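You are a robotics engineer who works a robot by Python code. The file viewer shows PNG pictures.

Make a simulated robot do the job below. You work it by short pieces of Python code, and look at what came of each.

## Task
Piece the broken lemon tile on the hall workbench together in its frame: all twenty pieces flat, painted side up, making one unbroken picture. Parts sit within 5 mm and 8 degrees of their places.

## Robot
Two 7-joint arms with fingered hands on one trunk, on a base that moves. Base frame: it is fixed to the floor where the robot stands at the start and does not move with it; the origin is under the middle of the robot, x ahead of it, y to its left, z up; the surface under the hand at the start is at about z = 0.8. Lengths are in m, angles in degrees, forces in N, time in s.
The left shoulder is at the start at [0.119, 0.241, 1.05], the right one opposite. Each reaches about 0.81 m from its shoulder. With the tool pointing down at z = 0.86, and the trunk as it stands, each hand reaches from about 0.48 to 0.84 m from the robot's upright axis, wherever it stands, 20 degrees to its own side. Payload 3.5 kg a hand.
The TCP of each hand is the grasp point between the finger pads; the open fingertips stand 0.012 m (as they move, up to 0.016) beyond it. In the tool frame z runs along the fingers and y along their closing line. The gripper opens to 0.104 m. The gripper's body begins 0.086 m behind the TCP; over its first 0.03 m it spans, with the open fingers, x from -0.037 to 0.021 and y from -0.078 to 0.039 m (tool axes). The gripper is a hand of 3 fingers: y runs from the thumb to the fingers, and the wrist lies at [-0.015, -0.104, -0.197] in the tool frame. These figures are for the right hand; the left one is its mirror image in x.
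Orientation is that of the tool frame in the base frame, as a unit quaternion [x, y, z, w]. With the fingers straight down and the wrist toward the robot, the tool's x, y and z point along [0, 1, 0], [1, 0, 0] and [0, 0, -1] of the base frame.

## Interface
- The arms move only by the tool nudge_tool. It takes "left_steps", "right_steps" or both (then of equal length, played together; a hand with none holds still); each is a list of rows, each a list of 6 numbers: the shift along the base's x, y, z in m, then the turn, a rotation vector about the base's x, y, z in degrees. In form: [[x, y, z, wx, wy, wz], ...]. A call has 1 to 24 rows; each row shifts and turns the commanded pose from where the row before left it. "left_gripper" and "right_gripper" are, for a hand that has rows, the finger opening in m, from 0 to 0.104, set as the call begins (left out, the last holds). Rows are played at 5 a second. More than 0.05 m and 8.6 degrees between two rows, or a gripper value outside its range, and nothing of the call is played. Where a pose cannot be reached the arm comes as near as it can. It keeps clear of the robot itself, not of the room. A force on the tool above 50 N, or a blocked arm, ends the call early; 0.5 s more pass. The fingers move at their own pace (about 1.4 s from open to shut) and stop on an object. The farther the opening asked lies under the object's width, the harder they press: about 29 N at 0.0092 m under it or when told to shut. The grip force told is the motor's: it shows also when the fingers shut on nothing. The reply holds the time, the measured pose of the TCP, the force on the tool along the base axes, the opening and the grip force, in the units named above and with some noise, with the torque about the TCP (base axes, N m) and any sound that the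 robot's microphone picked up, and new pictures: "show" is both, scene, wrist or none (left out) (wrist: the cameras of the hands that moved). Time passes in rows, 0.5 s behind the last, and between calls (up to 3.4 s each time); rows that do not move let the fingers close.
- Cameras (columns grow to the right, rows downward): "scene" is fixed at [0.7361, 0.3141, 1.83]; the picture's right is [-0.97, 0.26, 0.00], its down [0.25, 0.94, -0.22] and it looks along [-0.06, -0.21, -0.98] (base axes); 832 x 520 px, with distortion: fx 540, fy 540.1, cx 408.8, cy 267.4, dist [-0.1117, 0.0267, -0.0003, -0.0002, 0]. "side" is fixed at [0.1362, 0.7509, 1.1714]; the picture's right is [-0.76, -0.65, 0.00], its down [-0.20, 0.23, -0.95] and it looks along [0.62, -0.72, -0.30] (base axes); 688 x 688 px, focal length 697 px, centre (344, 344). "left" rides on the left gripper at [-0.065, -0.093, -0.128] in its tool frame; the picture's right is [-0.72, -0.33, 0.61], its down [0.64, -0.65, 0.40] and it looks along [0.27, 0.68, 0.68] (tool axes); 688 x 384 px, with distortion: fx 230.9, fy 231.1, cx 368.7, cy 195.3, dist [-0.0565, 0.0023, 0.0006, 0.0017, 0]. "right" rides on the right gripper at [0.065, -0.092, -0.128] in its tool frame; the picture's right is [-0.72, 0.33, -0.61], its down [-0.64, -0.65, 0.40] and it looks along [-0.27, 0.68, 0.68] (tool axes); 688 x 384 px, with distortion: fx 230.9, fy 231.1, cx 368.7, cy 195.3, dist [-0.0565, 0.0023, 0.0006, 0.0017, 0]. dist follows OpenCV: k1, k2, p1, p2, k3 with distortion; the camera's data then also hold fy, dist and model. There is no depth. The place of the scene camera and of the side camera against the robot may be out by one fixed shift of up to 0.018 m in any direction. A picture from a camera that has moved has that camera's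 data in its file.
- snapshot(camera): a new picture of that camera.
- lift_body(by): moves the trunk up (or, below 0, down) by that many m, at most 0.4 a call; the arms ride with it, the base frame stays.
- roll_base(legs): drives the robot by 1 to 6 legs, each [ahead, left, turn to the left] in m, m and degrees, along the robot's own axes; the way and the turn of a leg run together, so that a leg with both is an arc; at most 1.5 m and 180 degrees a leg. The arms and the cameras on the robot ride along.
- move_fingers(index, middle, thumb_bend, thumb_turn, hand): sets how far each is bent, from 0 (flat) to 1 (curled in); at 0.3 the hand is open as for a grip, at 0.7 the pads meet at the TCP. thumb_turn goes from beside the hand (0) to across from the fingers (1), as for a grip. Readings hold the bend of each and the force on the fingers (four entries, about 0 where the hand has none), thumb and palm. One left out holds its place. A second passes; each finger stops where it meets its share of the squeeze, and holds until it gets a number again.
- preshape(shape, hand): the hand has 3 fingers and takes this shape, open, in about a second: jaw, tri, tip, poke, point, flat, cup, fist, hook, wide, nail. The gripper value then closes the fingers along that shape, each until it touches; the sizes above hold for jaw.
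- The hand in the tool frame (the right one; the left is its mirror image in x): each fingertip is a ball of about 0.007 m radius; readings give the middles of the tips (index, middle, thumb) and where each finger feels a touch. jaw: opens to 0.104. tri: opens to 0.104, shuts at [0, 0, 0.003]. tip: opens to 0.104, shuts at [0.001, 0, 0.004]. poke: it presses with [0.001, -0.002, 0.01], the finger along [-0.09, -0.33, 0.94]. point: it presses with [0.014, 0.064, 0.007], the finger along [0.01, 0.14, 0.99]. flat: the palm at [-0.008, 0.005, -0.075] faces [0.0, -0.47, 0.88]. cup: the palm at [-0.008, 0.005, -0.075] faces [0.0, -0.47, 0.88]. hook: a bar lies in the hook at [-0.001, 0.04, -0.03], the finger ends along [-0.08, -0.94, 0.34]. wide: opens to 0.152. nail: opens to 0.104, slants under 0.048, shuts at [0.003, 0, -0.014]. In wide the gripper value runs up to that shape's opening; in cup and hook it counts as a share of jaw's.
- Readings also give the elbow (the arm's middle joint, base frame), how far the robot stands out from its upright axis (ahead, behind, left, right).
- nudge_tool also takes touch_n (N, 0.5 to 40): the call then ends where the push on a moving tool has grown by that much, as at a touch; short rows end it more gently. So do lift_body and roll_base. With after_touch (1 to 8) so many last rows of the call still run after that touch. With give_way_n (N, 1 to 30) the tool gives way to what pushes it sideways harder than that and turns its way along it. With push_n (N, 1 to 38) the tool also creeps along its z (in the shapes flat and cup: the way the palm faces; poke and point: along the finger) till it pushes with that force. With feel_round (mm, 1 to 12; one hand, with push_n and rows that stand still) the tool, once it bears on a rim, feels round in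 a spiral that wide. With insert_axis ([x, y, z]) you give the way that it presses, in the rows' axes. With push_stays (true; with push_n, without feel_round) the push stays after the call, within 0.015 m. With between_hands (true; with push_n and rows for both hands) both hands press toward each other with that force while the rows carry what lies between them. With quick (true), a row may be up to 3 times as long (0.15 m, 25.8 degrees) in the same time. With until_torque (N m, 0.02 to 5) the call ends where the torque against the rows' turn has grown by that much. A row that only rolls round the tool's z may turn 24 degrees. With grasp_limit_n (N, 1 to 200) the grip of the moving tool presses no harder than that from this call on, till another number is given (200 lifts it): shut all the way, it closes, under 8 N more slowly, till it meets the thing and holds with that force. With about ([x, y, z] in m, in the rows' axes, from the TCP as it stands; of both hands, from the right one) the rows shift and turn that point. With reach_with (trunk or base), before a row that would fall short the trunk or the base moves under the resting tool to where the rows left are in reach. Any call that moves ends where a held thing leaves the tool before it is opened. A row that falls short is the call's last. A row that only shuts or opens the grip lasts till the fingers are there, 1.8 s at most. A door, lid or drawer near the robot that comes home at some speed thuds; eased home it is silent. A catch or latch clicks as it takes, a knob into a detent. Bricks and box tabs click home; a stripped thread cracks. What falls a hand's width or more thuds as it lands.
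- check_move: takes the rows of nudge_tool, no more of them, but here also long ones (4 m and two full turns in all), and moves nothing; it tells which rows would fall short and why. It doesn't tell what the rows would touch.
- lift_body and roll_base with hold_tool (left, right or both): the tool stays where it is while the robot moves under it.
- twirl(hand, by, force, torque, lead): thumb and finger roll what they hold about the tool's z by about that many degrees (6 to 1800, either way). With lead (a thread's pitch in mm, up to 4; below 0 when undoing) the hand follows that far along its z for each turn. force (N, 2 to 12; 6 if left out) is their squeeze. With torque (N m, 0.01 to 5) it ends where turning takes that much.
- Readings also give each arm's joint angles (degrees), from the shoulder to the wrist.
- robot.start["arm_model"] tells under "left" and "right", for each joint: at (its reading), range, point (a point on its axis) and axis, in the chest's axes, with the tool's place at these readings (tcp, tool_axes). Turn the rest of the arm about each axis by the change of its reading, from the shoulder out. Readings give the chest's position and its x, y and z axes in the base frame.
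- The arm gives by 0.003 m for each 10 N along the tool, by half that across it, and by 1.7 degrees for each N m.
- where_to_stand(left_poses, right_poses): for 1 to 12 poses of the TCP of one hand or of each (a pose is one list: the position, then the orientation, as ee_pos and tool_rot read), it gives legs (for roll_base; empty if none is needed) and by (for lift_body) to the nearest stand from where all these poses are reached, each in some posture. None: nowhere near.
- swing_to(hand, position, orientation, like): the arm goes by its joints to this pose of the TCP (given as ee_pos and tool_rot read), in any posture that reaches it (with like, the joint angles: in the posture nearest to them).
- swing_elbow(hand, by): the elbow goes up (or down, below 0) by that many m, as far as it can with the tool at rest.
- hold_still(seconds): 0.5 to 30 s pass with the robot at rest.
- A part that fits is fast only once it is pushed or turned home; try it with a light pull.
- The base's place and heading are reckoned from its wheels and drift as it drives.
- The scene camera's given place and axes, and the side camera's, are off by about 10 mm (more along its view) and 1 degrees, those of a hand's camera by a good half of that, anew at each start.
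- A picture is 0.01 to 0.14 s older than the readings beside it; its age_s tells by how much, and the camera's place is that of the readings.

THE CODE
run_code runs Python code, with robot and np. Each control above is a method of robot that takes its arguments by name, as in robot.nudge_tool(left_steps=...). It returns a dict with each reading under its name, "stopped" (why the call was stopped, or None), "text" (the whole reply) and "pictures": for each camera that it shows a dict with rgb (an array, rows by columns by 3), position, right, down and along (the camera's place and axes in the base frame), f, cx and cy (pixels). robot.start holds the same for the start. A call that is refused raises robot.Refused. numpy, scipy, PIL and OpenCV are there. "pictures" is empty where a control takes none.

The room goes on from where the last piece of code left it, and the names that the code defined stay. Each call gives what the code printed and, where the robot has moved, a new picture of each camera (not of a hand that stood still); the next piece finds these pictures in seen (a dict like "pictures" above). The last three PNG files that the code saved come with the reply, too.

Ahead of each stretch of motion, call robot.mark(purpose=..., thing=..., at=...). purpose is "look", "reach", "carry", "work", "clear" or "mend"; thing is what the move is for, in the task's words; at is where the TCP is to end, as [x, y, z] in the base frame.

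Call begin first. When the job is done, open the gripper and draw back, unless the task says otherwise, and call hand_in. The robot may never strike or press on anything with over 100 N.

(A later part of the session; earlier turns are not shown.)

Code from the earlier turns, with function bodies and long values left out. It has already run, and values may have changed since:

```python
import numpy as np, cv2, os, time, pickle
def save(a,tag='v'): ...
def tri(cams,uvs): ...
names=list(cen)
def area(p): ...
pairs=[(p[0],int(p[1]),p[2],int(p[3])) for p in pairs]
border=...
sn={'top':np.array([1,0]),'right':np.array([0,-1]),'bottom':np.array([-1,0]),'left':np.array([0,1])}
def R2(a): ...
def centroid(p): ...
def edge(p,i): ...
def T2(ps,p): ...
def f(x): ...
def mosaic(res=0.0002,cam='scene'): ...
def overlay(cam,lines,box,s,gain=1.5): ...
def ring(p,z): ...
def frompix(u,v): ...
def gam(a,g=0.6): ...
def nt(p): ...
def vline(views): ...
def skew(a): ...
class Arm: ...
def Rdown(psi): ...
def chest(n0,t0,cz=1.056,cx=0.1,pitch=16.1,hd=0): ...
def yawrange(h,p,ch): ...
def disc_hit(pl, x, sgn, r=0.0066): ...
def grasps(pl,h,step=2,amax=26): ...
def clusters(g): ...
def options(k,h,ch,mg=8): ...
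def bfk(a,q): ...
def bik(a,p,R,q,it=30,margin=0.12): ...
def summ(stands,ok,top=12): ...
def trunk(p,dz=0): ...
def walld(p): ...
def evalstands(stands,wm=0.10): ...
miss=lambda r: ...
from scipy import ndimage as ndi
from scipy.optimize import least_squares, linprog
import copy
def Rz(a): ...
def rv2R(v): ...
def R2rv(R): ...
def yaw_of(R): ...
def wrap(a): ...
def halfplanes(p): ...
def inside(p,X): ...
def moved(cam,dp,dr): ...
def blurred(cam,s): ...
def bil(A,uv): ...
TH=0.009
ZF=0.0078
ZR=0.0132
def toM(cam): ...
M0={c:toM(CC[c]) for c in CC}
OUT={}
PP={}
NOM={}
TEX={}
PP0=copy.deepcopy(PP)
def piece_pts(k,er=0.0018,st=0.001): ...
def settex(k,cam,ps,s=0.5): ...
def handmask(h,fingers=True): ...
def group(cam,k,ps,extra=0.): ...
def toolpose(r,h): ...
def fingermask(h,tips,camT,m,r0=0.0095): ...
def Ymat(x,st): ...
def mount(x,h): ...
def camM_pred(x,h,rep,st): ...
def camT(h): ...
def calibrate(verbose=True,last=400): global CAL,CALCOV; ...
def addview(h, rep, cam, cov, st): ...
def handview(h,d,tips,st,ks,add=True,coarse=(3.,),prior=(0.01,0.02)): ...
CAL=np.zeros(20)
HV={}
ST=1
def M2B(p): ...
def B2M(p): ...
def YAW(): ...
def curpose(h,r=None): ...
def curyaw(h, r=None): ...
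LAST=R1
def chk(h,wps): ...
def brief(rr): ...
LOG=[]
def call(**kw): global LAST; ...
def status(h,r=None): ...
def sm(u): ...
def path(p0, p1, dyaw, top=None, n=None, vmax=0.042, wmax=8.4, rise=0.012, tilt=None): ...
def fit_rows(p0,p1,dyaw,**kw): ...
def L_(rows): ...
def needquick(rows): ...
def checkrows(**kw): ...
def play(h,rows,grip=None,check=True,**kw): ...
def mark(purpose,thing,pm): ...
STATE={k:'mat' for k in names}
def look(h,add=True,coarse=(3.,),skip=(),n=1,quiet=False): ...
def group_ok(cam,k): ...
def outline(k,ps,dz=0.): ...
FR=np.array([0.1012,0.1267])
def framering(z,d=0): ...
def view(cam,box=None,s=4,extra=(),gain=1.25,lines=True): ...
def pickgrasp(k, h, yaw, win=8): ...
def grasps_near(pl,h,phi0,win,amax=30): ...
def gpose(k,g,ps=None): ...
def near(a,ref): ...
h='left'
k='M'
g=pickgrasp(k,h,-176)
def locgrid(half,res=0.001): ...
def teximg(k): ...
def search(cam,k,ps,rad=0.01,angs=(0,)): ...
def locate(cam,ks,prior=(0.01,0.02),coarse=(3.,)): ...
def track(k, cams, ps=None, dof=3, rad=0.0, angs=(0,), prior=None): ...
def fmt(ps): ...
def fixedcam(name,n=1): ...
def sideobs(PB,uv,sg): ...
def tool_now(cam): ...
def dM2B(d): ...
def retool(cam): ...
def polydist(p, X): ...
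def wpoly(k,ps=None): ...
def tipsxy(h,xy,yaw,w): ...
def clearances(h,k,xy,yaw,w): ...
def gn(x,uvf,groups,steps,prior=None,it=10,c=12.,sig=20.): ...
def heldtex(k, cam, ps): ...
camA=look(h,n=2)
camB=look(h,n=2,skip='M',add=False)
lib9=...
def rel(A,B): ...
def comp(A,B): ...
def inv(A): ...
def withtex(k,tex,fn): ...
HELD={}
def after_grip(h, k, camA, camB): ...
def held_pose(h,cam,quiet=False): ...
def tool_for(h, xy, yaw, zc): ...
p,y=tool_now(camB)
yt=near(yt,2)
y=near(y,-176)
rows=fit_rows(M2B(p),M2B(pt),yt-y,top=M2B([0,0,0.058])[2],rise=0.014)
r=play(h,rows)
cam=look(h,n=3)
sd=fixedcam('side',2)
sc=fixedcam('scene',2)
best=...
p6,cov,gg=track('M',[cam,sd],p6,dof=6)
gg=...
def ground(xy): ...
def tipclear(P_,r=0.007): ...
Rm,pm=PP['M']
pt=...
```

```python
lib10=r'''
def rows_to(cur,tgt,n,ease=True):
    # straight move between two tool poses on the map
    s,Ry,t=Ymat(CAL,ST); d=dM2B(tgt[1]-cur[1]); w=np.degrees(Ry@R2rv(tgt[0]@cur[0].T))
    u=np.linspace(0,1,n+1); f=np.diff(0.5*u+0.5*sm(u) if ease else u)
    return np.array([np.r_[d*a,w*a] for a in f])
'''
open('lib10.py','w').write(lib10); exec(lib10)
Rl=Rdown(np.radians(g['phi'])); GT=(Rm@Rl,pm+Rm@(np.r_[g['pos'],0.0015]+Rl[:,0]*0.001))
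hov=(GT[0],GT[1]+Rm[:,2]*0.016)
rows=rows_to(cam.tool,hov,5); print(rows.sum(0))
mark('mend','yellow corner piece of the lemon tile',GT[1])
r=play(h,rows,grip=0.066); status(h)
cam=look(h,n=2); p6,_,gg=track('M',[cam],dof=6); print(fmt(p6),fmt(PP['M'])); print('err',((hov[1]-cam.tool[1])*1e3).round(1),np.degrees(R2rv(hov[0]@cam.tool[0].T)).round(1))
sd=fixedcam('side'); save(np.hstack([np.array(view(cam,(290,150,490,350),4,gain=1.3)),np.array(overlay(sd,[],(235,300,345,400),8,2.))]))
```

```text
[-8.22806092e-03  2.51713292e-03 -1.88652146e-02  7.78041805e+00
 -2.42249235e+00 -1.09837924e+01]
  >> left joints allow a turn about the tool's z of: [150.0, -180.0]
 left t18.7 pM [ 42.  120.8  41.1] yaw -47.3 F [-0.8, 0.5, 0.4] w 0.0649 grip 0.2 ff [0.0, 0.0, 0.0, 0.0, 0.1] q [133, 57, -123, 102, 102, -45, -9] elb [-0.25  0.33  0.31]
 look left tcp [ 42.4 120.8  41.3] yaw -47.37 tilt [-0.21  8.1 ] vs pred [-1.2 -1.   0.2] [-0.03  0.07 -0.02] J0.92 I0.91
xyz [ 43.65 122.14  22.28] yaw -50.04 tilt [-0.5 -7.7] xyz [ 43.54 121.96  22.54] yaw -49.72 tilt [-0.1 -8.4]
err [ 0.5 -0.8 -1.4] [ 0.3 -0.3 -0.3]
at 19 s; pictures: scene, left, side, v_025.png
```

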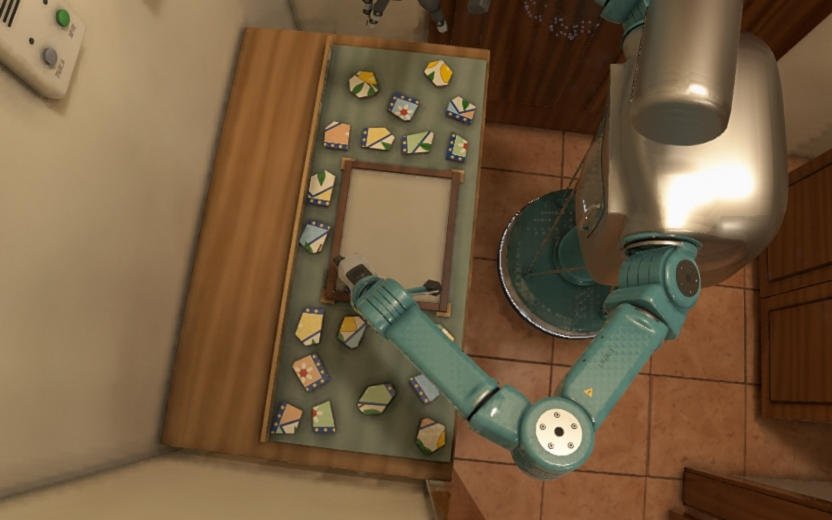

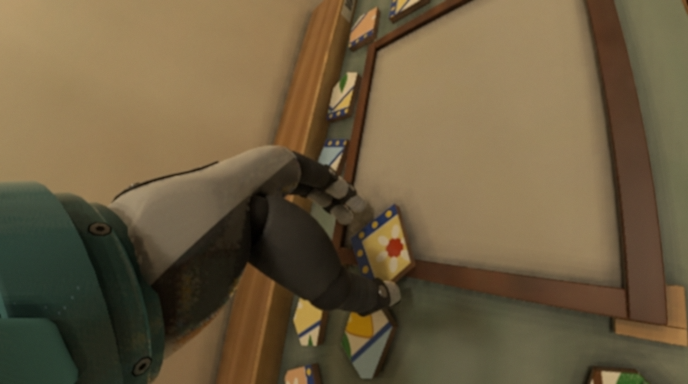

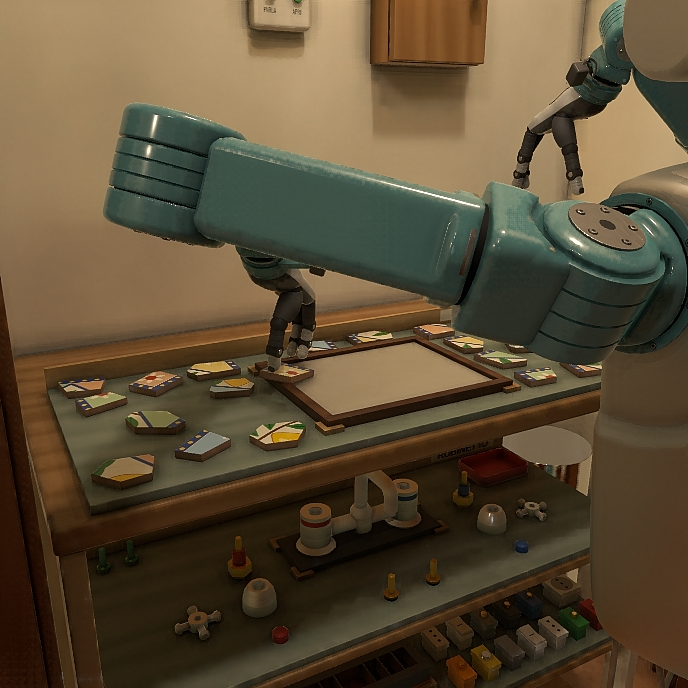

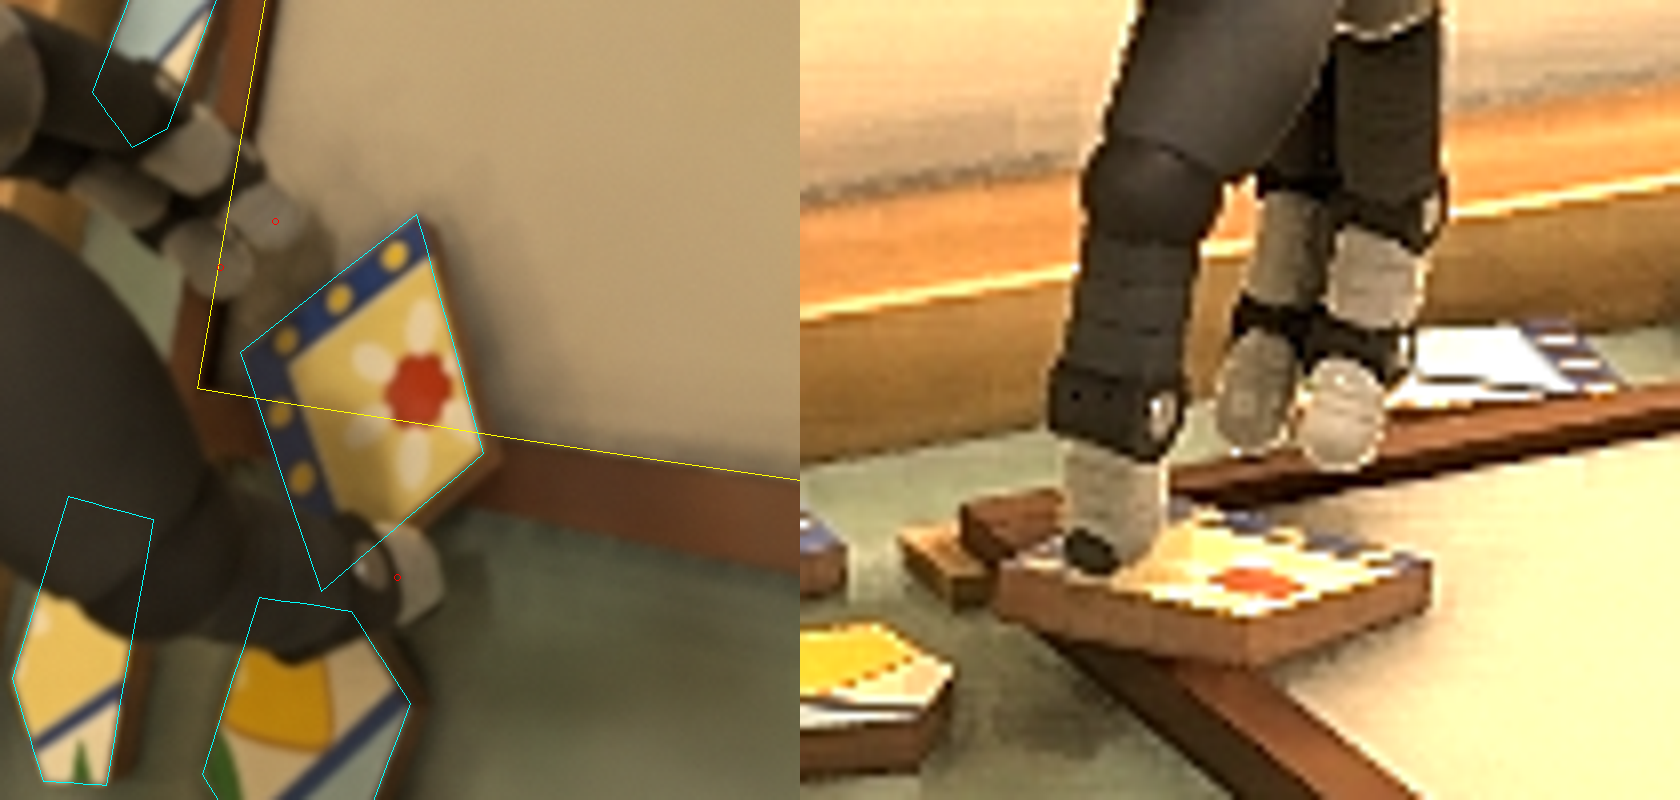

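```python
rows=rows_to(cam.tool,(GT[0],GT[1]-Rm[:,2]*0.0003),6)
r=play(h,rows,touch_n=2.5); status(h)
camA=look(h,n=2); p6,_,gg=track('M',[camA],dof=6); print(fmt(p6)); print('tool in piece',(rel(PP['M'],camA.tool)[1]*1e3).round(1))
r=play(h,[[0]*6]*2,grip=0.0,grasp_limit_n=6,check=False); status(h); print(r['left_fingertips'],r.get('left_touch'))
tex=heldtex('M',camA,PP['M']); HELD[h]=dict(k='M',tex=tex,T=rel(camA.tool,PP['M']),T0=rel(camA.tool,PP['M'])); STATE['M']='held'
def held_pose(h,cam,quiet=False,pr=(0.003,0.003,0.002,0.06,0.06,0.06)):
    H=HELD[h]; k=H['k']; ps=comp(cam.tool,H['T'])
    p6,cov,gg=withtex(k,H['tex'],lambda:track(k,[cam],ps,dof=6,prior=list(pr)))
    T=rel(cam.tool,p6)
    if not quiet: print(' held',k,fmt(p6),'slip',((T[1]-H['T0'][1])*1e3).round(2),np.degrees(R2rv(T[0]@H['T0'][0].T)).round(2),'ncc %.2f'%gg[0]['ncc'])
    H['T']=T; PP[k]=p6; return p6
camB=look(h,n=2,add=False); held_pose(h,camB)
r=play(h,[[0,0,0.003,0,0,0],[0,0,0.004,0,0,0]],check=False); status(h); print(r['left_fingertips'],r.get('left_touch'))
cam=look(h,n=1,add=False); held_pose(h,cam)
r=robot.hold_still(seconds=1.0); LAST={**LAST,**r}; status(h); print(r['left_fingertips'],r.get('left_touch'))
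cam=look(h,n=1,add=False); held_pose(h,cam)
sd=fixedcam('side'); save(np.hstack([np.array(view(cam,(290,150,490,350),4,gain=1.3)),np.array(overlay(sd,[],(235,300,345,400),8,2.))]))
```

```text
STOPPED: stopped in row 6 (left hand): the force on the tool changed by as much as was asked; the commanded pose now lies on the row's line, as far along as the tool got
  >> left joints allow a turn about the tool's z of: [150.0, -180.0] / stopped in row 6 (left hand): the force on the tool changed by as much as was asked; the commanded pose now lies on the row's line, as far along as the tool got
 left t20.8 pM [ 43.3 122.7  23.7] yaw -47.7 F [-0.6, 1.0, 0.8] w 0.0647 grip 0.3 ff [0.9, 0.1, 0.0, 0.0, 0.0] q [130, 58, -121, 102, 98, -45, -9] elb [-0.24  0.33  0.29]
 look left tcp [ 42.6 122.2  24. ] yaw -47.79 tilt [0.42 8.53] vs pred [-1.5  0.2  0.9] [ 0.01 -0.04 -0.04] J0.92 I0.89
xyz [ 44.51 121.95  20.98] yaw -49.92 tilt [-0.7 -7.6]
tool in piece [-0.9 -0.4  1.4]
  >> left joints allow a turn about the tool's z of: [150.0, -180.0]
 left t22.1 pM [ 43.2 122.7  23.6] yaw -47.8 F [0.0, -0.2, 0.5] w 0.0502 grip 5.9 ff [2.4, 2.8, 0.0, 0.0, 5.3] q [130, 57, -121, 102, 98, -45, -9] elb [-0.24  0.33  0.29]
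[[-0.0056, 0.0317, 0.003], [0.0115, 0.0312, 0.0033], [-0.0001, -0.0336, 0.0025]] [[-0.0059, 0.0258, 0.0036], [0.0107, 0.0265, 0.0043], [-0.0004, -0.0279, 0.0025]]
 look left tcp [ 42.9 121.8  23.8] yaw -47.79 tilt [0.3  8.63] vs pred [-1.2 -0.2  0.9] [ 0.03  0.02 -0.02] L0.86 J0.93 I0.89
 held M xyz [ 43.25 121.99  22.46] yaw -49.52 tilt [ 0.3 -8.2] slip [-0.11 -0.67 -0.04] [-0.06 -0.43 -0.19] ncc 0.99
  >> left joints allow a turn about the tool's z of: [150.0, -180.0]
 left t22.9 pM [ 43.1 123.   30.6] yaw -47.7 F [0.2, 0.2, -0.3] w 0.0501 grip 5.9 ff [3.1, 2.8, 0.1, 0.0, 5.8] q [130, 57, -120, 102, 99, -46, -9] elb [-0.25  0.33  0.29]
[[-0.0056, 0.0317, 0.003], [0.0115, 0.0312, 0.0033], [-0.0001, -0.0336, 0.0025]] [[-0.0063, 0.0256, 0.0034], [0.0111, 0.0266, 0.004], [0.0001, -0.0275, 0.0036]]
 look left tcp [ 43.9 122.1  30.6] yaw -47.82 tilt [0.3  8.59] vs pred [ 0.1 -0.3  0.4] [-0.   -0.   -0.02] L0.83 J0.92 I0.89
 held M xyz [ 44.42 122.05  29.53] yaw -49.20 tilt [ 2.  -6.4] slip [-0.14 -0.43 -0.36] [-0.16 -2.86 -0.41] ncc 0.99
 left t23.9 pM [ 43.2 122.9  30.4] yaw -47.7 F [-0.9, 0.1, -1.2] w 0.0501 grip 6.0 ff [3.0, 2.8, 0.0, 0.1, 5.8] q [130, 57, -120, 102, 99, -46, -9] elb [-0.25  0.33  0.29]
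[[-0.0056, 0.0317, 0.003], [0.0115, 0.0312, 0.0033], [-0.0001, -0.0336, 0.0025]] [[-0.006, 0.0263, 0.0039], [0.0109, 0.0265, 0.0041], [-0.0006, -0.0275, 0.0034]]
 look left tcp [ 44.  122.   30.4] yaw -47.82 tilt [0.29 8.59] vs pred [ 0.1 -0.3  0.4] [-0.01 -0.   -0.03] L0.83 J0.92 I0.89
 held M xyz [ 44.47 122.01  29.36] yaw -49.22 tilt [ 2.3 -6.4] slip [-0.17 -0.48 -0.39] [-0.02 -3.07 -0.38] ncc 0.99
at 24 s; pictures: scene, left, side, v_026.png
```

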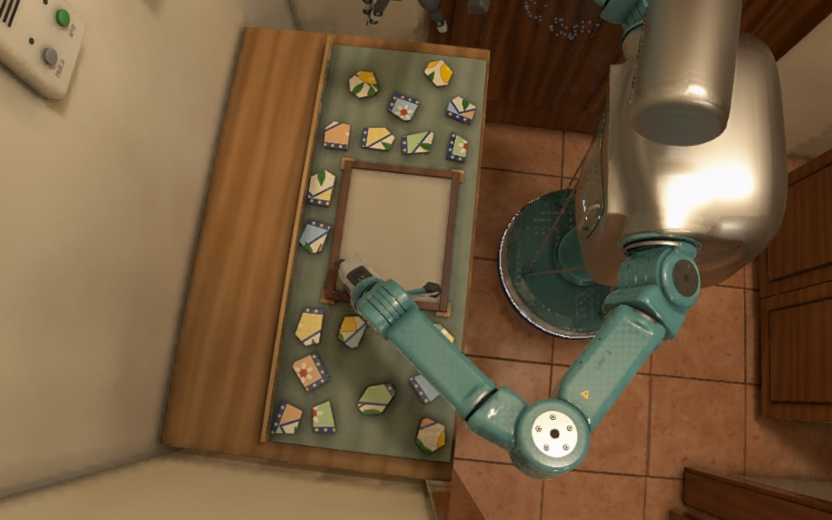

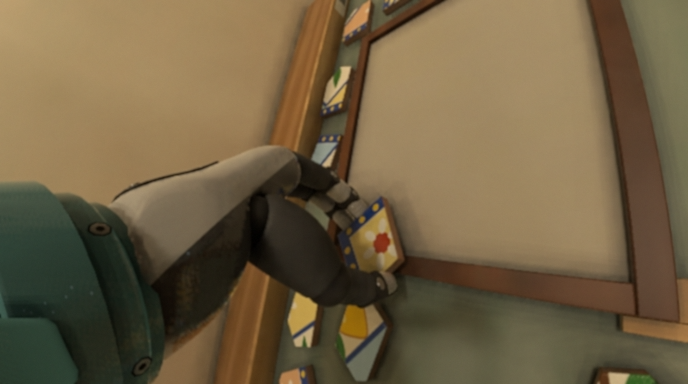

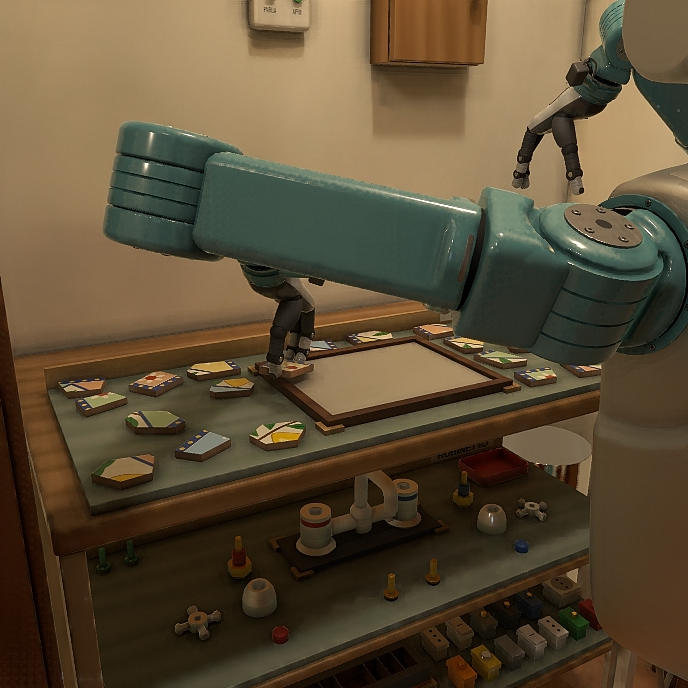

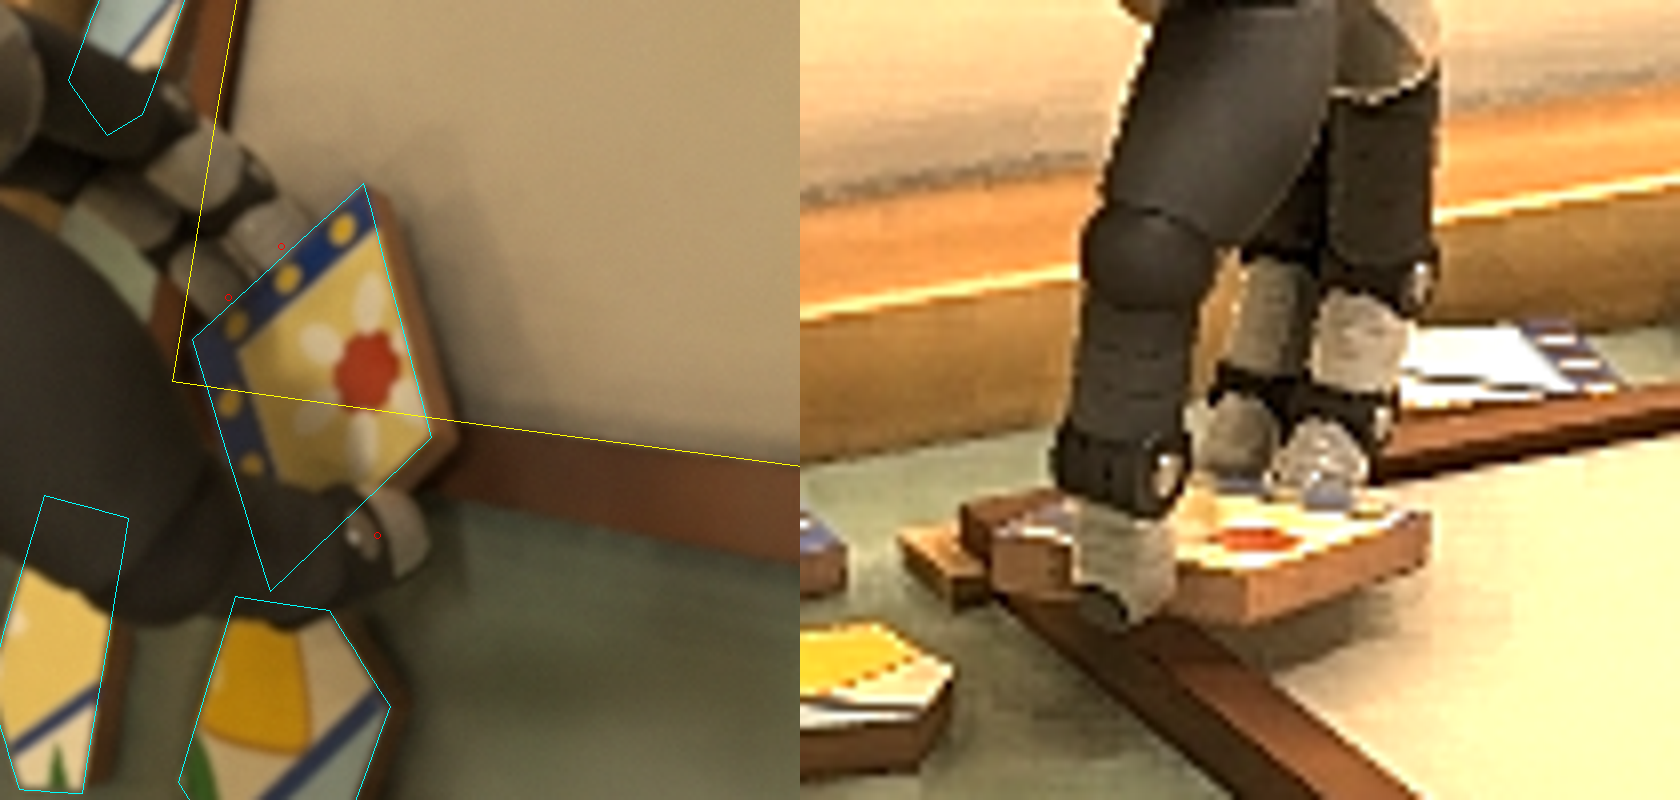

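```python
lib11=r'''
def edge_meas(cam,A,B,nrm,rng=0.0022,res=0.0001,trim=0.003,sign=0,nch=2):
    # offset (along nrm) of the colour step near segment AB, in nch stretches
    L=np.linalg.norm(B-A); t=(B-A)/L; trim=min(trim,0.22*L); s=np.arange(trim,L-trim,0.0005); d=np.arange(-rng-0.001,rng+0.001,res)
    Pw=A+s[:,None,None]*t+d[None,:,None]*nrm; uv=cam.proj(Pw); H,W=cam.rgb.shape[:2]
    ok=((uv[...,0]>3)&(uv[...,0]<W-4)&(uv[...,1]>3)&(uv[...,1]<H-4)).all(1)
    if getattr(cam,'mask',None) is not None:
        ok&=~cam.mask[np.clip(uv[...,1].astype(int),0,H-1),np.clip(uv[...,0].astype(int),0,W-1)].any(1)
    m=(A+B)/2; ut=cam.proj(m+t*0.001)-cam.proj(m); ut/=np.linalg.norm(ut); un=np.array([-ut[1],ut[0]]); sc=(cam.proj(m+nrm*0.001)-cam.proj(m))@un
    wall=(cam.proj(m-[0,0,TH])-cam.proj(m))@un*np.sign(sc); sc=abs(sc)
    I=bil(blurred(cam,0),uv.reshape(-1,2))[:,:3].reshape(uv.shape[:2]+(3,)); I=ndi.gaussian_filter1d(I,0.35/sc*0.001/res,axis=1); I=ndi.gaussian_filter1d(I,1.5,axis=0)
    G=np.gradient(I,axis=1); out=[]
    for idx in np.array_split(np.arange(len(s)),nch if L>0.02 else 1):
        idx=idx[ok[idx]]
        if len(idx)<8: continue
        g=np.sqrt((G[idx]**2).sum(-1)).mean(0) if sign==0 else sign*G[idx].mean((0,2))
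        w=np.abs(d)<=rng; j=np.argmax(np.where(w,g,-1e9))
        if not(w[j-1] and w[j+1]): continue
        off=d[j]+res*0.5*(g[j-1]-g[j+1])/(g[j-1]-2*g[j]+g[j+1]-1e-12)
        out.append(dict(s=s[idx].mean()/L,off=off,sc=sc,wall=wall,con=g[j]/res*0.001/sc,n=len(idx),p=A+t*s[idx].mean()+nrm*off))
    return out
EM={k:[] for k in names}
def measure_piece(k,cam,ps,tag=''):
    n,dd=halfplanes(OUT[k]); P3=outline(k,ps)
    for i in range(len(OUT[k])):
        for m in edge_meas(cam,P3[i],P3[i+1],ps[0]@np.r_[n[i],0],rng=0.0018):
            if m['sc']<0.42 or 0.25<m['wall']<(3.0 if cam.name=='left' else 2.2) or m['con']<7: continue
            q=(ps[0].T@(m['p']-ps[1]))[:2]; blur={'left':1.3,'right':1.0,'scene':0.8,'side':0.8}[cam.name]
            sd=np.sqrt(0.00010**2+(0.00016*blur/m['sc'])**2*(1+(25/m['con'])**2))*np.sqrt(max(1,25/m['n']))
            EM[k].append(dict(i=i,q=q,sd=sd,cam=cam.name,off=m['off'],wall=m['wall'],tag=tag))
'''
open('lib11.py','w').write(lib11); exec(lib11)
OUT0=copy.deepcopy(OUT)
M0['scene'].mask=None; M0['side'].mask=None
sideM=copy.copy(M0['side']); sideM.mask=np.zeros((688,688),np.uint8); cv2.fillPoly(sideM.mask,[np.array([(330,0),(330,300),(420,325),(470,316),(688,362),(688,0)])],1)
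vs=[M0['scene'],sideM]
for key in [(0,'left'),(0,'right'),(1,'left'),(1,'right'),'M0','Mtouch']:
    c_,cov,gs=locate(HV[key],[k_ for k_ in names if k_!='M' and group_ok(HV[key],k_)],coarse=(1.5,)); vs.append(c_)
for c_ in vs:
    for k_ in names:
        if not group_ok(c_,k_): continue
        ps,_,gg=track(k_,[c_],PP0[k_])
        if gg and gg[0]['ncc']>0.7 and np.linalg.norm(ps[1]-PP0[k_][1])<0.0008:
            if c_.name=='side' and k_ in 'IJ': continue
            measure_piece(k_,c_,ps if gg[0]['ncc']>0.8 else PP0[k_])
for cn in ('scene','side','left','right'):
    for nm,f_ in (('far',lambda m:m['wall']<=0.25),('near',lambda m:m['wall']>0.25)):
        o=[m['off']*1e3 for k_ in names for m in EM[k_] if m['cam']==cn and f_(m)]
        if o: print(cn,nm,len(o),np.round([np.median(o),np.std(o)],2))
# frame edges
for c_,nm in zip(vs[:6]+[cam,camA],['scene','side','0l','0r','1l','1r','now','A']):
    s_=nm
    for side,(nx,ny) in dict(far=(1,0),right=(0,-1),near=(-1,0),left=(0,1)).items():
        nrm=np.array([nx,ny,0.]); t=np.array([-ny,nx,0.]); hw=FR[0] if nx else FR[1]; hl=FR[1] if nx else FR[0]
        facing=(c_.p@nrm)<hw; z=ZF if facing else ZR
        ms=edge_meas(c_,nrm*hw-t*(hl-0.01)+[0,0,z],nrm*hw+t*(hl-0.01)+[0,0,z],nrm,rng=0.0025,sign=-1,nch=3)
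        s_+=' | %s%s '%(side,'F' if facing else 'R')+','.join('%.1f'%(m['off']*1e3) for m in ms)
    print(s_)
```

```text
scene far 126 [-0.59  0.48]
scene near 4 [-0.05  0.26]
side far 28 [-0.59  0.55]
side near 27 [-0.33  0.51]
left far 118 [-0.38  0.6 ]
left near 44 [-0.14  0.45]
right far 128 [-0.52  0.5 ]
right near 35 [-0.29  0.53]
scene | farF -0.7,-0.9,-0.9 | rightF -1.0,-0.9,-0.9 | nearF -0.5,-0.5,-0.2 | leftR -0.1,-0.3,-0.7
side | farF -1.0,-1.0,-1.0 | rightF -1.2,-1.2,-1.2 | nearR 1.4,1.4,1.4 | leftR 0.8,0.8,0.7
0l | farF -0.7,-0.8,-0.8 | rightF -0.5,-0.6,-0.6 | nearR 0.7,0.7,0.7 | leftF -0.3,-0.1,-0.3
0r | farF -0.7,-0.6,-0.6 | rightR 0.2,0.1,0.2 | nearR 0.1,0.2,0.0 | leftF -0.5,-0.5,-0.6
1l | farF -0.6,-0.7,-0.8 | rightF -0.6,-0.7,-0.8 | nearR 0.0,0.0,-0.1 | leftF -0.3,-0.5,-0.7
1r | farF -0.4,-0.3,-0.3 | rightR 0.2,0.2,0.3 | nearF -1.5,-1.7 | leftF -0.6,-0.7
now | farF -0.3,-0.3,-0.3 | rightF -0.8,-0.8 | nearF -1.0,-1.0,-1.1 | leftR -0.1,-0.2
A | farF -0.4,-0.5,-0.4 | rightF -0.8,-0.9 | nearF -0.6,-0.6 | leftR 0.1,0.0
at 24 s; pictures: none, as the robot has not moved
```

```python
lib12=r'''
SIDES=dict(far=(1,0),right=(0,-1),near=(-1,0),left=(0,1))
FM=[]
def measure_frame(c_):
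    for si,(side,(nx,ny)) in enumerate(SIDES.items()):
        nrm=np.array([nx,ny,0.]); t=np.array([-ny,nx,0.]); hw=FR[0] if nx else FR[1]; hl=FR[1] if nx else FR[0]
        facing=(c_.p@nrm)<hw; z=ZF if facing else ZR
        for m in edge_meas(c_,nrm*hw-t*(hl-0.01)+[0,0,z],nrm*hw+t*(hl-0.01)+[0,0,z],nrm,rng=0.0025,sign=-1,nch=4):
            FM.append(dict(si=si,nrm=nrm,facing=facing,p=m['p'],c=c_.p.copy(),sc=m['sc'],cam=c_.name))
def fit_frame():
    def f(x):
        r=[]
        for m in FM:
            z=x[4] if m['facing'] else x[5]; d=m['p']-m['c']; P_=m['c']+d*(z-m['c'][2])/d[2]; n=Rz(x[6])@m['nrm']
            r.append((P_@n-x[m['si']])/np.hypot(0.00015,0.00012/m['sc']))
        return np.array(r)
    o=least_squares(f,[FR[0],FR[1],FR[0],FR[1],ZF,ZR,0],x_scale=1e-3,loss='soft_l1'); print('frame far,right,near,left',(o.x[:4]*1e3).round(2),'ZF,ZR',(o.x[4:6]*1e3).round(2),'rot %.3f'%np.degrees(o.x[6]),'rms',np.sqrt(np.mean(o.fun**2)).round(2))
    return o.x
# crack pattern: shared vertices
par={}
def find(a):
    par.setdefault(a,a)
    while par[a]!=a: a=par[a]
    return a
for k1,i1,k2,i2 in pairs:
    n1,n2=len(OUT0[k1]),len(OUT0[k2]); par[find((k1,i1))]=find((k2,(i2+1)%n2)); par[find((k1,(i1+1)%n1))]=find((k2,i2))
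VID={};vk={}
for k_ in names:
    for i in range(len(OUT0[k_])): VID[(k_,i)]=vk.setdefault(find((k_,i)),len(vk))
NV=len(vk); V0=np.zeros((NV,2)); cnt_=np.zeros(NV)
for (k_,i),v in VID.items(): V0[v]+=OUT0[k_][i]+NOM[k_]; cnt_[v]+=1
V0/=cnt_[:,None]
BORD={(e[0],int(e[1])):s_ for s_,l in border.items() for e in l}
def shrink(p,d):
    n,dd=halfplanes(p); dd=dd-d; N=len(p); return np.array([np.linalg.solve(np.array([n[i-1],n[i]]),[dd[i-1],dd[i]]) for i in range(N)])
def fit_outlines(g=0.0011,verbose=True):
    global TV,TP
    idx={k:[VID[(k,i)] for i in range(len(OUT0[k]))] for k in names}
    D={k:(np.array([m['i'] for m in EM[k]]),np.array([m['q'] for m in EM[k]]),np.array([m['sd'] for m in EM[k]]),np.array([0.00012 if m['wall']<=0.25 else -0.00003 for m in EM[k]])) for k in names}
    def f(x):
        V=x[:2*NV].reshape(-1,2); ps=x[2*NV:2*NV+60].reshape(20,3); r=[]
        for k,p in zip(names,ps):
            n,dd=halfplanes(V[idx[k]]); i,q,sd,b=D[k]; Q=T2(p,q)
            r.append(((Q*n[i]).sum(1)+b-dd[i]+x[-1]/2)/sd)
            Q=T2(p,OUT0[k]); r.append(((Q*n).sum(1)-dd)/0.001); r.append(((np.roll(Q,-1,0)*n).sum(1)-dd)/0.001)
        for (k,i),s_ in BORD.items():
            for v in (idx[k][i],idx[k][(i+1)%len(idx[k])]): r.append([(V[v]@sn[s_]-(x[-3] if s_ in('top','bottom') else x[-2]))/0.00003])
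        r.append([(x[-1]-g)/0.0002])
        return np.concatenate(r)
    o=least_squares(f,np.r_[V0.ravel(),np.concatenate([np.r_[NOM[k],0] for k in names]),0.1008,0.1264,g],x_scale=1e-3,loss='soft_l1',max_nfev=15)
    x=o.x; TV=x[:2*NV].reshape(-1,2); TP=dict(zip(names,x[2*NV:2*NV+60].reshape(20,3))); ch=0
    for k in names:
        new=(shrink(TV[idx[k]],x[-1]/2)-TP[k][:2])@R2(TP[k][2]); ch=max(ch,np.abs(new-OUT[k]).max()); OUT[k]=new
    if verbose: print('tile',(x[-3:-1]*2e3).round(2),'gap',round(x[-1]*1e3,2),'rms',np.sqrt(np.mean(o.fun**2)).round(2),'max change',round(ch*1e3,2))
    return o
'''
open('lib12.py','w').write(lib12); exec(lib12)
for c_ in vs[:6]+[cam,camA]: measure_frame(c_)
FX=fit_frame()
t0=time.time(); o=fit_outlines(); print(time.time()-t0)
print({k_:round(np.degrees(TP[k_][2]),2) for k_ in names})
# is it a Voronoi pattern?
def fv(x):
    Sd=dict(zip(names,x.reshape(20,2))); r=[]
    for k1,i1,k2,i2 in pairs:
        d=Sd[k2]-Sd[k1]; d/=np.linalg.norm(d); m=(Sd[k1]+Sd[k2])/2
        for v in (VID[(k1,i1)],VID[(k2,i2)]): r.append((TV[v]-m)@d*1e3)
    return np.array(r)
ov=least_squares(fv,np.concatenate([NOM[k_] for k_ in names]),x_scale=1e-3); print('voronoi resid mm',np.sqrt(np.mean(ov.fun**2)),np.abs(ov.fun).max())
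```

```text
frame far,right,near,left [100.95 126.37 100.79 126.46] ZF,ZR [ 7.42 12.17] rot 0.001 rms 2.08
tile [201.27 252.57] gap 0.79 rms 0.95 max change 1.8
8.29280710220337
{'A': np.float64(-0.0), 'B': np.float64(0.0), 'C': np.float64(-0.0), 'D': np.float64(0.0), 'E': np.float64(0.0), 'F': np.float64(0.0), 'G': np.float64(0.0), 'H': np.float64(-0.0), 'I': np.float64(-0.0), 'J': np.float64(-0.0), 'K': np.float64(-0.0), 'L': np.float64(0.0), 'M': np.float64(0.0), 'N': np.float64(-0.0), 'O': np.float64(-0.0), 'P': np.float64(-0.0), 'Q': np.float64(-0.0), 'R': np.float64(-0.0), 'S': np.float64(-0.0), 'T': np.float64(0.0)}
voronoi resid mm 0.2352207660703552 0.6861537506667432
at 24 s; pictures: none, as the robot has not moved
```

```python
lib13=r'''
NB={}
for k1,i1,k2,i2 in pairs: NB[(k1,i1)]=k2; NB[(k2,i2)]=k1
def cell_lines(k,Sd,hw,g,gb):
    n=[];d=[]
    for i in range(len(OUT0[k])):
        if (k,i) in NB:
            j=NB[(k,i)]; u=Sd[j]-Sd[k]; u=u/np.linalg.norm(u); n.append(u); d.append(u@(Sd[j]+Sd[k])/2-g/2)
        else:
            s_=BORD[(k,i)]; n.append(sn[s_].astype(float)); d.append(hw[0] if s_ in('top','bottom') else hw[1])
    return np.array(n),np.array(d)
def fit_outlines(verbose=True,gprior=(0.001,0.001)):
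    global VX,TP,CELL
    D={k:(np.array([m['i'] for m in EM[k]]),np.array([m['q'] for m in EM[k]]),np.array([m['sd'] for m in EM[k]]),np.array([0.00012 if m['wall']<=0.25 else -0.00003 for m in EM[k]])) for k in names}
    def f(x):
        x=x*1e-3; Sd=dict(zip(names,x[:40].reshape(20,2))); ps=x[40:100].reshape(20,3)*[1,1,30]; r=[]
        for k,p in zip(names,ps):
            n,dd=cell_lines(k,Sd,x[100:102],x[102],0); i,q,sd,b=D[k]; Q=T2(p,q)
            r.append(((Q*n[i]).sum(1)+b-dd[i])/sd)
            Q=T2(p,OUT0[k]); r.append(((Q*n).sum(1)-dd-0.0004)/0.001); r.append(((np.roll(Q,-1,0)*n).sum(1)-dd-0.0004)/0.001)
            if k in DOTS:
                for (side,j,q) in DOTS[k]:
                    Q=T2(p,q); nn=sn[side]; tt=np.array([-nn[1],nn[0]]); a=0 if side in('top','bottom') else 1
                    r.append([(Q@nn-x[103+a])/0.00012,(Q@tt-j*x[105+a])/0.00012])
        r.append([(x[102]-gprior[0])/gprior[1]]); r.append((x[103:107]-VX[103:107]*1e-3)/0.01)
        return np.concatenate(r)
    o=least_squares(f,VX,loss='soft_l1',max_nfev=40); VX=o.x; x=VX*1e-3
    Sd=dict(zip(names,x[:40].reshape(20,2))); TP=dict(zip(names,x[40:100].reshape(20,3)*[1,1,30])); ch=0; CELL={}
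    for k in names:
        n,dd=cell_lines(k,Sd,x[100:102],x[102],0); CELL[k]=np.array([np.linalg.solve(np.array([n[i-1],n[i]]),[dd[i-1],dd[i]]) for i in range(len(n))])
        new=(CELL[k]-TP[k][:2])@R2(TP[k][2]); ch=max(ch,np.abs(new-OUT[k]).max()); OUT[k]=new
    sd=np.sqrt(np.diag(np.linalg.inv(o.jac.T@o.jac)))
    if verbose: print('tile outer',(VX[100:102]*2).round(2),'gap %.2f(%.2f)'%(VX[102],sd[102]),'dots',VX[103:107].round(2),'rms',np.sqrt(np.mean(o.fun**2)).round(2),'max change',round(ch*1e3,2))
    return o
'''
open('lib13.py','w').write(lib13); exec(lib13)
DOTS={}
VX=np.r_[ov.x*1e3,np.concatenate([np.r_[NOM[k_]*1e3,0] for k_ in names]),100.4,126,1.0,95.8,121.3,16.27,16.3]
o=fit_outlines(); print({k_:round(float(np.degrees(TP[k_][2])),2) for k_ in names})
# border dots
for k_ in names:
    G=locgrid(0.045,0.00025); I=bil(blurred(M0['scene'],0),M0['scene'].proj(G@PP0[k_][0].T+PP0[k_][1]).reshape(-1,2))[:,:3].reshape(G.shape); Y=I[...,0]+0.5*I[...,1]-I[...,2]
    for side in border:
        if not any(e[0]==k_ for e in border[side]): continue
        nn=sn[side]; tt=np.array([-nn[1],nn[0]]); a=0 if side in('top','bottom') else 1
        for j in (np.arange(-7,8) if a==0 else np.arange(-5,6)):
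            q=(nn*VX[103+a]*1e-3+tt*j*(0.01627 if a==0 else 0.0163)-TP[k_][:2])@R2(TP[k_][2])
            if inside(OUT[k_],q)<0.0036: continue
            for it in range(6):
                rr_=np.linalg.norm(G[...,:2]-q,axis=-1); m=rr_<0.0036; y=Y[m]; w=np.maximum(y-(0.45*y.min()+0.55*y.max()),0); q=(G[...,:2][m]*w[:,None]).sum(0)/w.sum()
            DOTS.setdefault(k_,[]).append((side,j,q))
for side in border: print(side,[(k_,int(j),(T2(TP[k_],q)*1e3).round(1).tolist()) for k_ in DOTS for s_,j,q in DOTS[k_] if s_==side])
```

```text
tile outer [199.09 250.65] gap 0.46(0.34) dots [ 95.8  121.3   16.27  16.3 ] rms 0.82 max change 1.69
{'A': 0.17, 'B': 0.12, 'C': -0.57, 'D': 0.16, 'E': 1.35, 'F': 0.82, 'G': 1.34, 'H': -0.47, 'I': -0.17, 'J': -0.08, 'K': -0.64, 'L': 0.21, 'M': 0.24, 'N': -1.75, 'O': 0.64, 'P': -0.29, 'Q': 1.05, 'R': -0.27, 'S': 0.22, 'T': -0.07}
top [('G', -2, [95.6, -31.9]), ('G', -1, [95.7, -16.0]), ('H', -7, [95.4, -113.2]), ('H', -6, [95.6, -97.5]), ('I', 0, [96.0, 1.0]), ('I', 1, [96.2, 16.8]), ('K', 3, [95.9, 49.9]), ('K', 4, [95.8, 66.0]), ('M', 5, [95.5, 81.9]), ('M', 6, [95.6, 98.0]), ('M', 7, [95.5, 114.3]), ('S', -5, [95.6, -81.8]), ('S', -4, [96.2, -65.7])]
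right [('H', 3, [48.1, -120.1]), ('H', 4, [64.4, -120.6]), ('H', 5, [80.5, -121.0]), ('O', -5, [-80.3, -120.4]), ('O', -4, [-64.0, -120.4]), ('O', -3, [-48.1, -120.1]), ('Q', 2, [32.3, -120.1]), ('R', -2, [-32.1, -121.7]), ('R', -1, [-15.9, -121.5]), ('R', 0, [0.1, -121.4])]
bottom [('C', -7, [-96.3, 114.4]), ('C', -6, [-96.2, 98.4]), ('D', -1, [-95.3, 17.1]), ('D', 0, [-95.1, 0.9]), ('D', 1, [-94.8, -15.1]), ('E', 3, [-95.0, -47.8]), ('E', 4, [-95.0, -64.0]), ('O', 6, [-94.8, -96.9]), ('O', 7, [-94.9, -113.0]), ('P', -4, [-95.4, 65.4]), ('P', -3, [-95.6, 49.5]), ('P', -2, [-95.3, 33.2])]
left [('C', 3, [-49.2, 122.2]), ('C', 4, [-65.5, 122.1]), ('C', 5, [-81.7, 122.1]), ('F', -2, [32.5, 122.0]), ('F', -1, [16.3, 122.2]), ('J', 1, [-16.9, 122.2]), ('J', 2, [-32.8, 122.1]), ('M', -5, [81.1, 121.9]), ('M', -4, [65.1, 122.0]), ('M', -3, [48.7, 122.1])]
at 24 s; pictures: none, as the robot has not moved
```

```python
o=fit_outlines(); print({k_:round(float(np.degrees(TP[k_][2])),2) for k_ in names})
for side in border: print(side,[(k_,int(j),(T2(TP[k_],q)*1e3).round(1).tolist()) for k_ in DOTS for s_,j,q in DOTS[k_] if s_==side])
def resid_by(k_):
    n,dd=halfplanes(OUT[k_]); return [np.round(np.median([(m['q']@n[i]-dd[i])*1e3 for m in EM[k_] if m['i']==i] or [np.nan]),1).item() for i in range(len(n))]
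for k_ in names: print(k_,resid_by(k_),len(EM[k_]),end=' ; ')
c_=vs[-2]; c_.tool=cam.tool; PPs=PP['M']; PP['M']=PP0['M']; save(view(c_,(340,100,620,384),6,gain=1.6)); PP['M']=PPs
```

```text
tile outer [198.33 248.73] gap 0.29(0.11) dots [ 95.32 120.75  16.16  16.15] rms 0.98 max change 1.57
{'A': 0.33, 'B': 0.1, 'C': -0.75, 'D': -0.22, 'E': 1.33, 'F': 0.84, 'G': 1.45, 'H': 0.6, 'I': -0.13, 'J': -0.47, 'K': -1.0, 'L': -0.1, 'M': 0.45, 'N': -1.61, 'O': 0.11, 'P': -0.66, 'Q': 1.34, 'R': -0.41, 'S': 1.76, 'T': 0.12}
top [('G', -2, [95.3, -32.3]), ('G', -1, [95.3, -16.3]), ('H', -7, [95.4, -112.7]), ('H', -6, [95.3, -97.0]), ('I', 0, [95.3, 0.3]), ('I', 1, [95.5, 16.0]), ('K', 3, [95.3, 48.6]), ('K', 4, [95.4, 64.6]), ('M', 5, [95.3, 80.8]), ('M', 6, [95.3, 96.9]), ('M', 7, [95.1, 113.2]), ('S', -5, [95.3, -80.8]), ('S', -4, [95.5, -64.7])]
right [('H', 3, [48.3, -120.4]), ('H', 4, [64.6, -120.7]), ('H', 5, [80.7, -120.7]), ('O', -5, [-80.8, -120.7]), ('O', -4, [-64.5, -120.8]), ('O', -3, [-48.6, -120.7]), ('Q', 2, [32.4, -120.3]), ('R', -2, [-32.3, -120.8]), ('R', -1, [-16.1, -120.7]), ('R', 0, [-0.1, -120.7])]
bottom [('C', -7, [-95.4, 113.1]), ('C', -6, [-95.4, 97.1]), ('D', -1, [-95.4, 16.2]), ('D', 0, [-95.3, -0.0]), ('D', 1, [-95.2, -16.0]), ('E', 3, [-95.3, -48.4]), ('E', 4, [-95.3, -64.7]), ('O', 6, [-95.1, -97.0]), ('O', 7, [-95.3, -113.2]), ('P', -4, [-95.2, 64.4]), ('P', -3, [-95.4, 48.6]), ('P', -2, [-95.3, 32.3])]
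left [('C', 3, [-48.3, 120.8]), ('C', 4, [-64.6, 120.7]), ('C', 5, [-80.8, 120.8]), ('F', -2, [32.3, 120.8]), ('F', -1, [16.2, 120.9]), ('J', 1, [-16.3, 120.8]), ('J', 2, [-32.2, 120.8]), ('M', -5, [80.7, 120.7]), ('M', -4, [64.7, 120.8]), ('M', -3, [48.4, 120.8])]
A [0.1, -0.1, 0.1, -0.0, 0.2, 0.5, -0.1] 28 ; B [-0.1, -0.1, -0.1, nan, 0.2, -0.1] 21 ; C [-0.6, -0.7, 0.1, -0.0, -0.0] 28 ; D [-0.2, -0.3, -0.1, -0.2, nan] 23 ; E [0.1, -0.1, -0.1, 0.1, 0.7] 22 ; F [-0.3, -0.1, -0.0, 0.5, -0.0] 34 ; G [0.1, -0.1, 0.1, -0.0, 0.3] 28 ; H [0.4, -0.2, -0.3, -0.1] 19 ; I [0.1, -0.2, -0.1, 0.3, -0.6] 24 ; J [-0.1, -0.5, nan, -0.2, -0.1] 16 ; K [-0.0, -0.3, 0.2, -0.0, -0.1] 19 ; L [0.1, -0.0, -0.1, -0.1, -0.0, -0.0] 36 ; M [-0.0, -0.2, 0.6, 0.0] 25 ; N [0.0, 0.1, -0.1, -0.0, -0.0, -0.1] 45 ; O [0.1, -0.1, nan, -0.4, -0.1] 10 ; P [-0.0, -0.1, 0.1, -0.2] 38 ; Q [0.2, 0.0, -0.2, 1.3, -0.1, -0.1, 0.0] 47 ; R [-0.3, -0.2, nan, -0.0] 8 ; S [-0.5, 0.0, nan, -0.8] 8 ; T [0.2, 0.1, -0.2, -0.1, -0.1, -0.4] 31 ;
at 24 s; pictures: v_027.png
```

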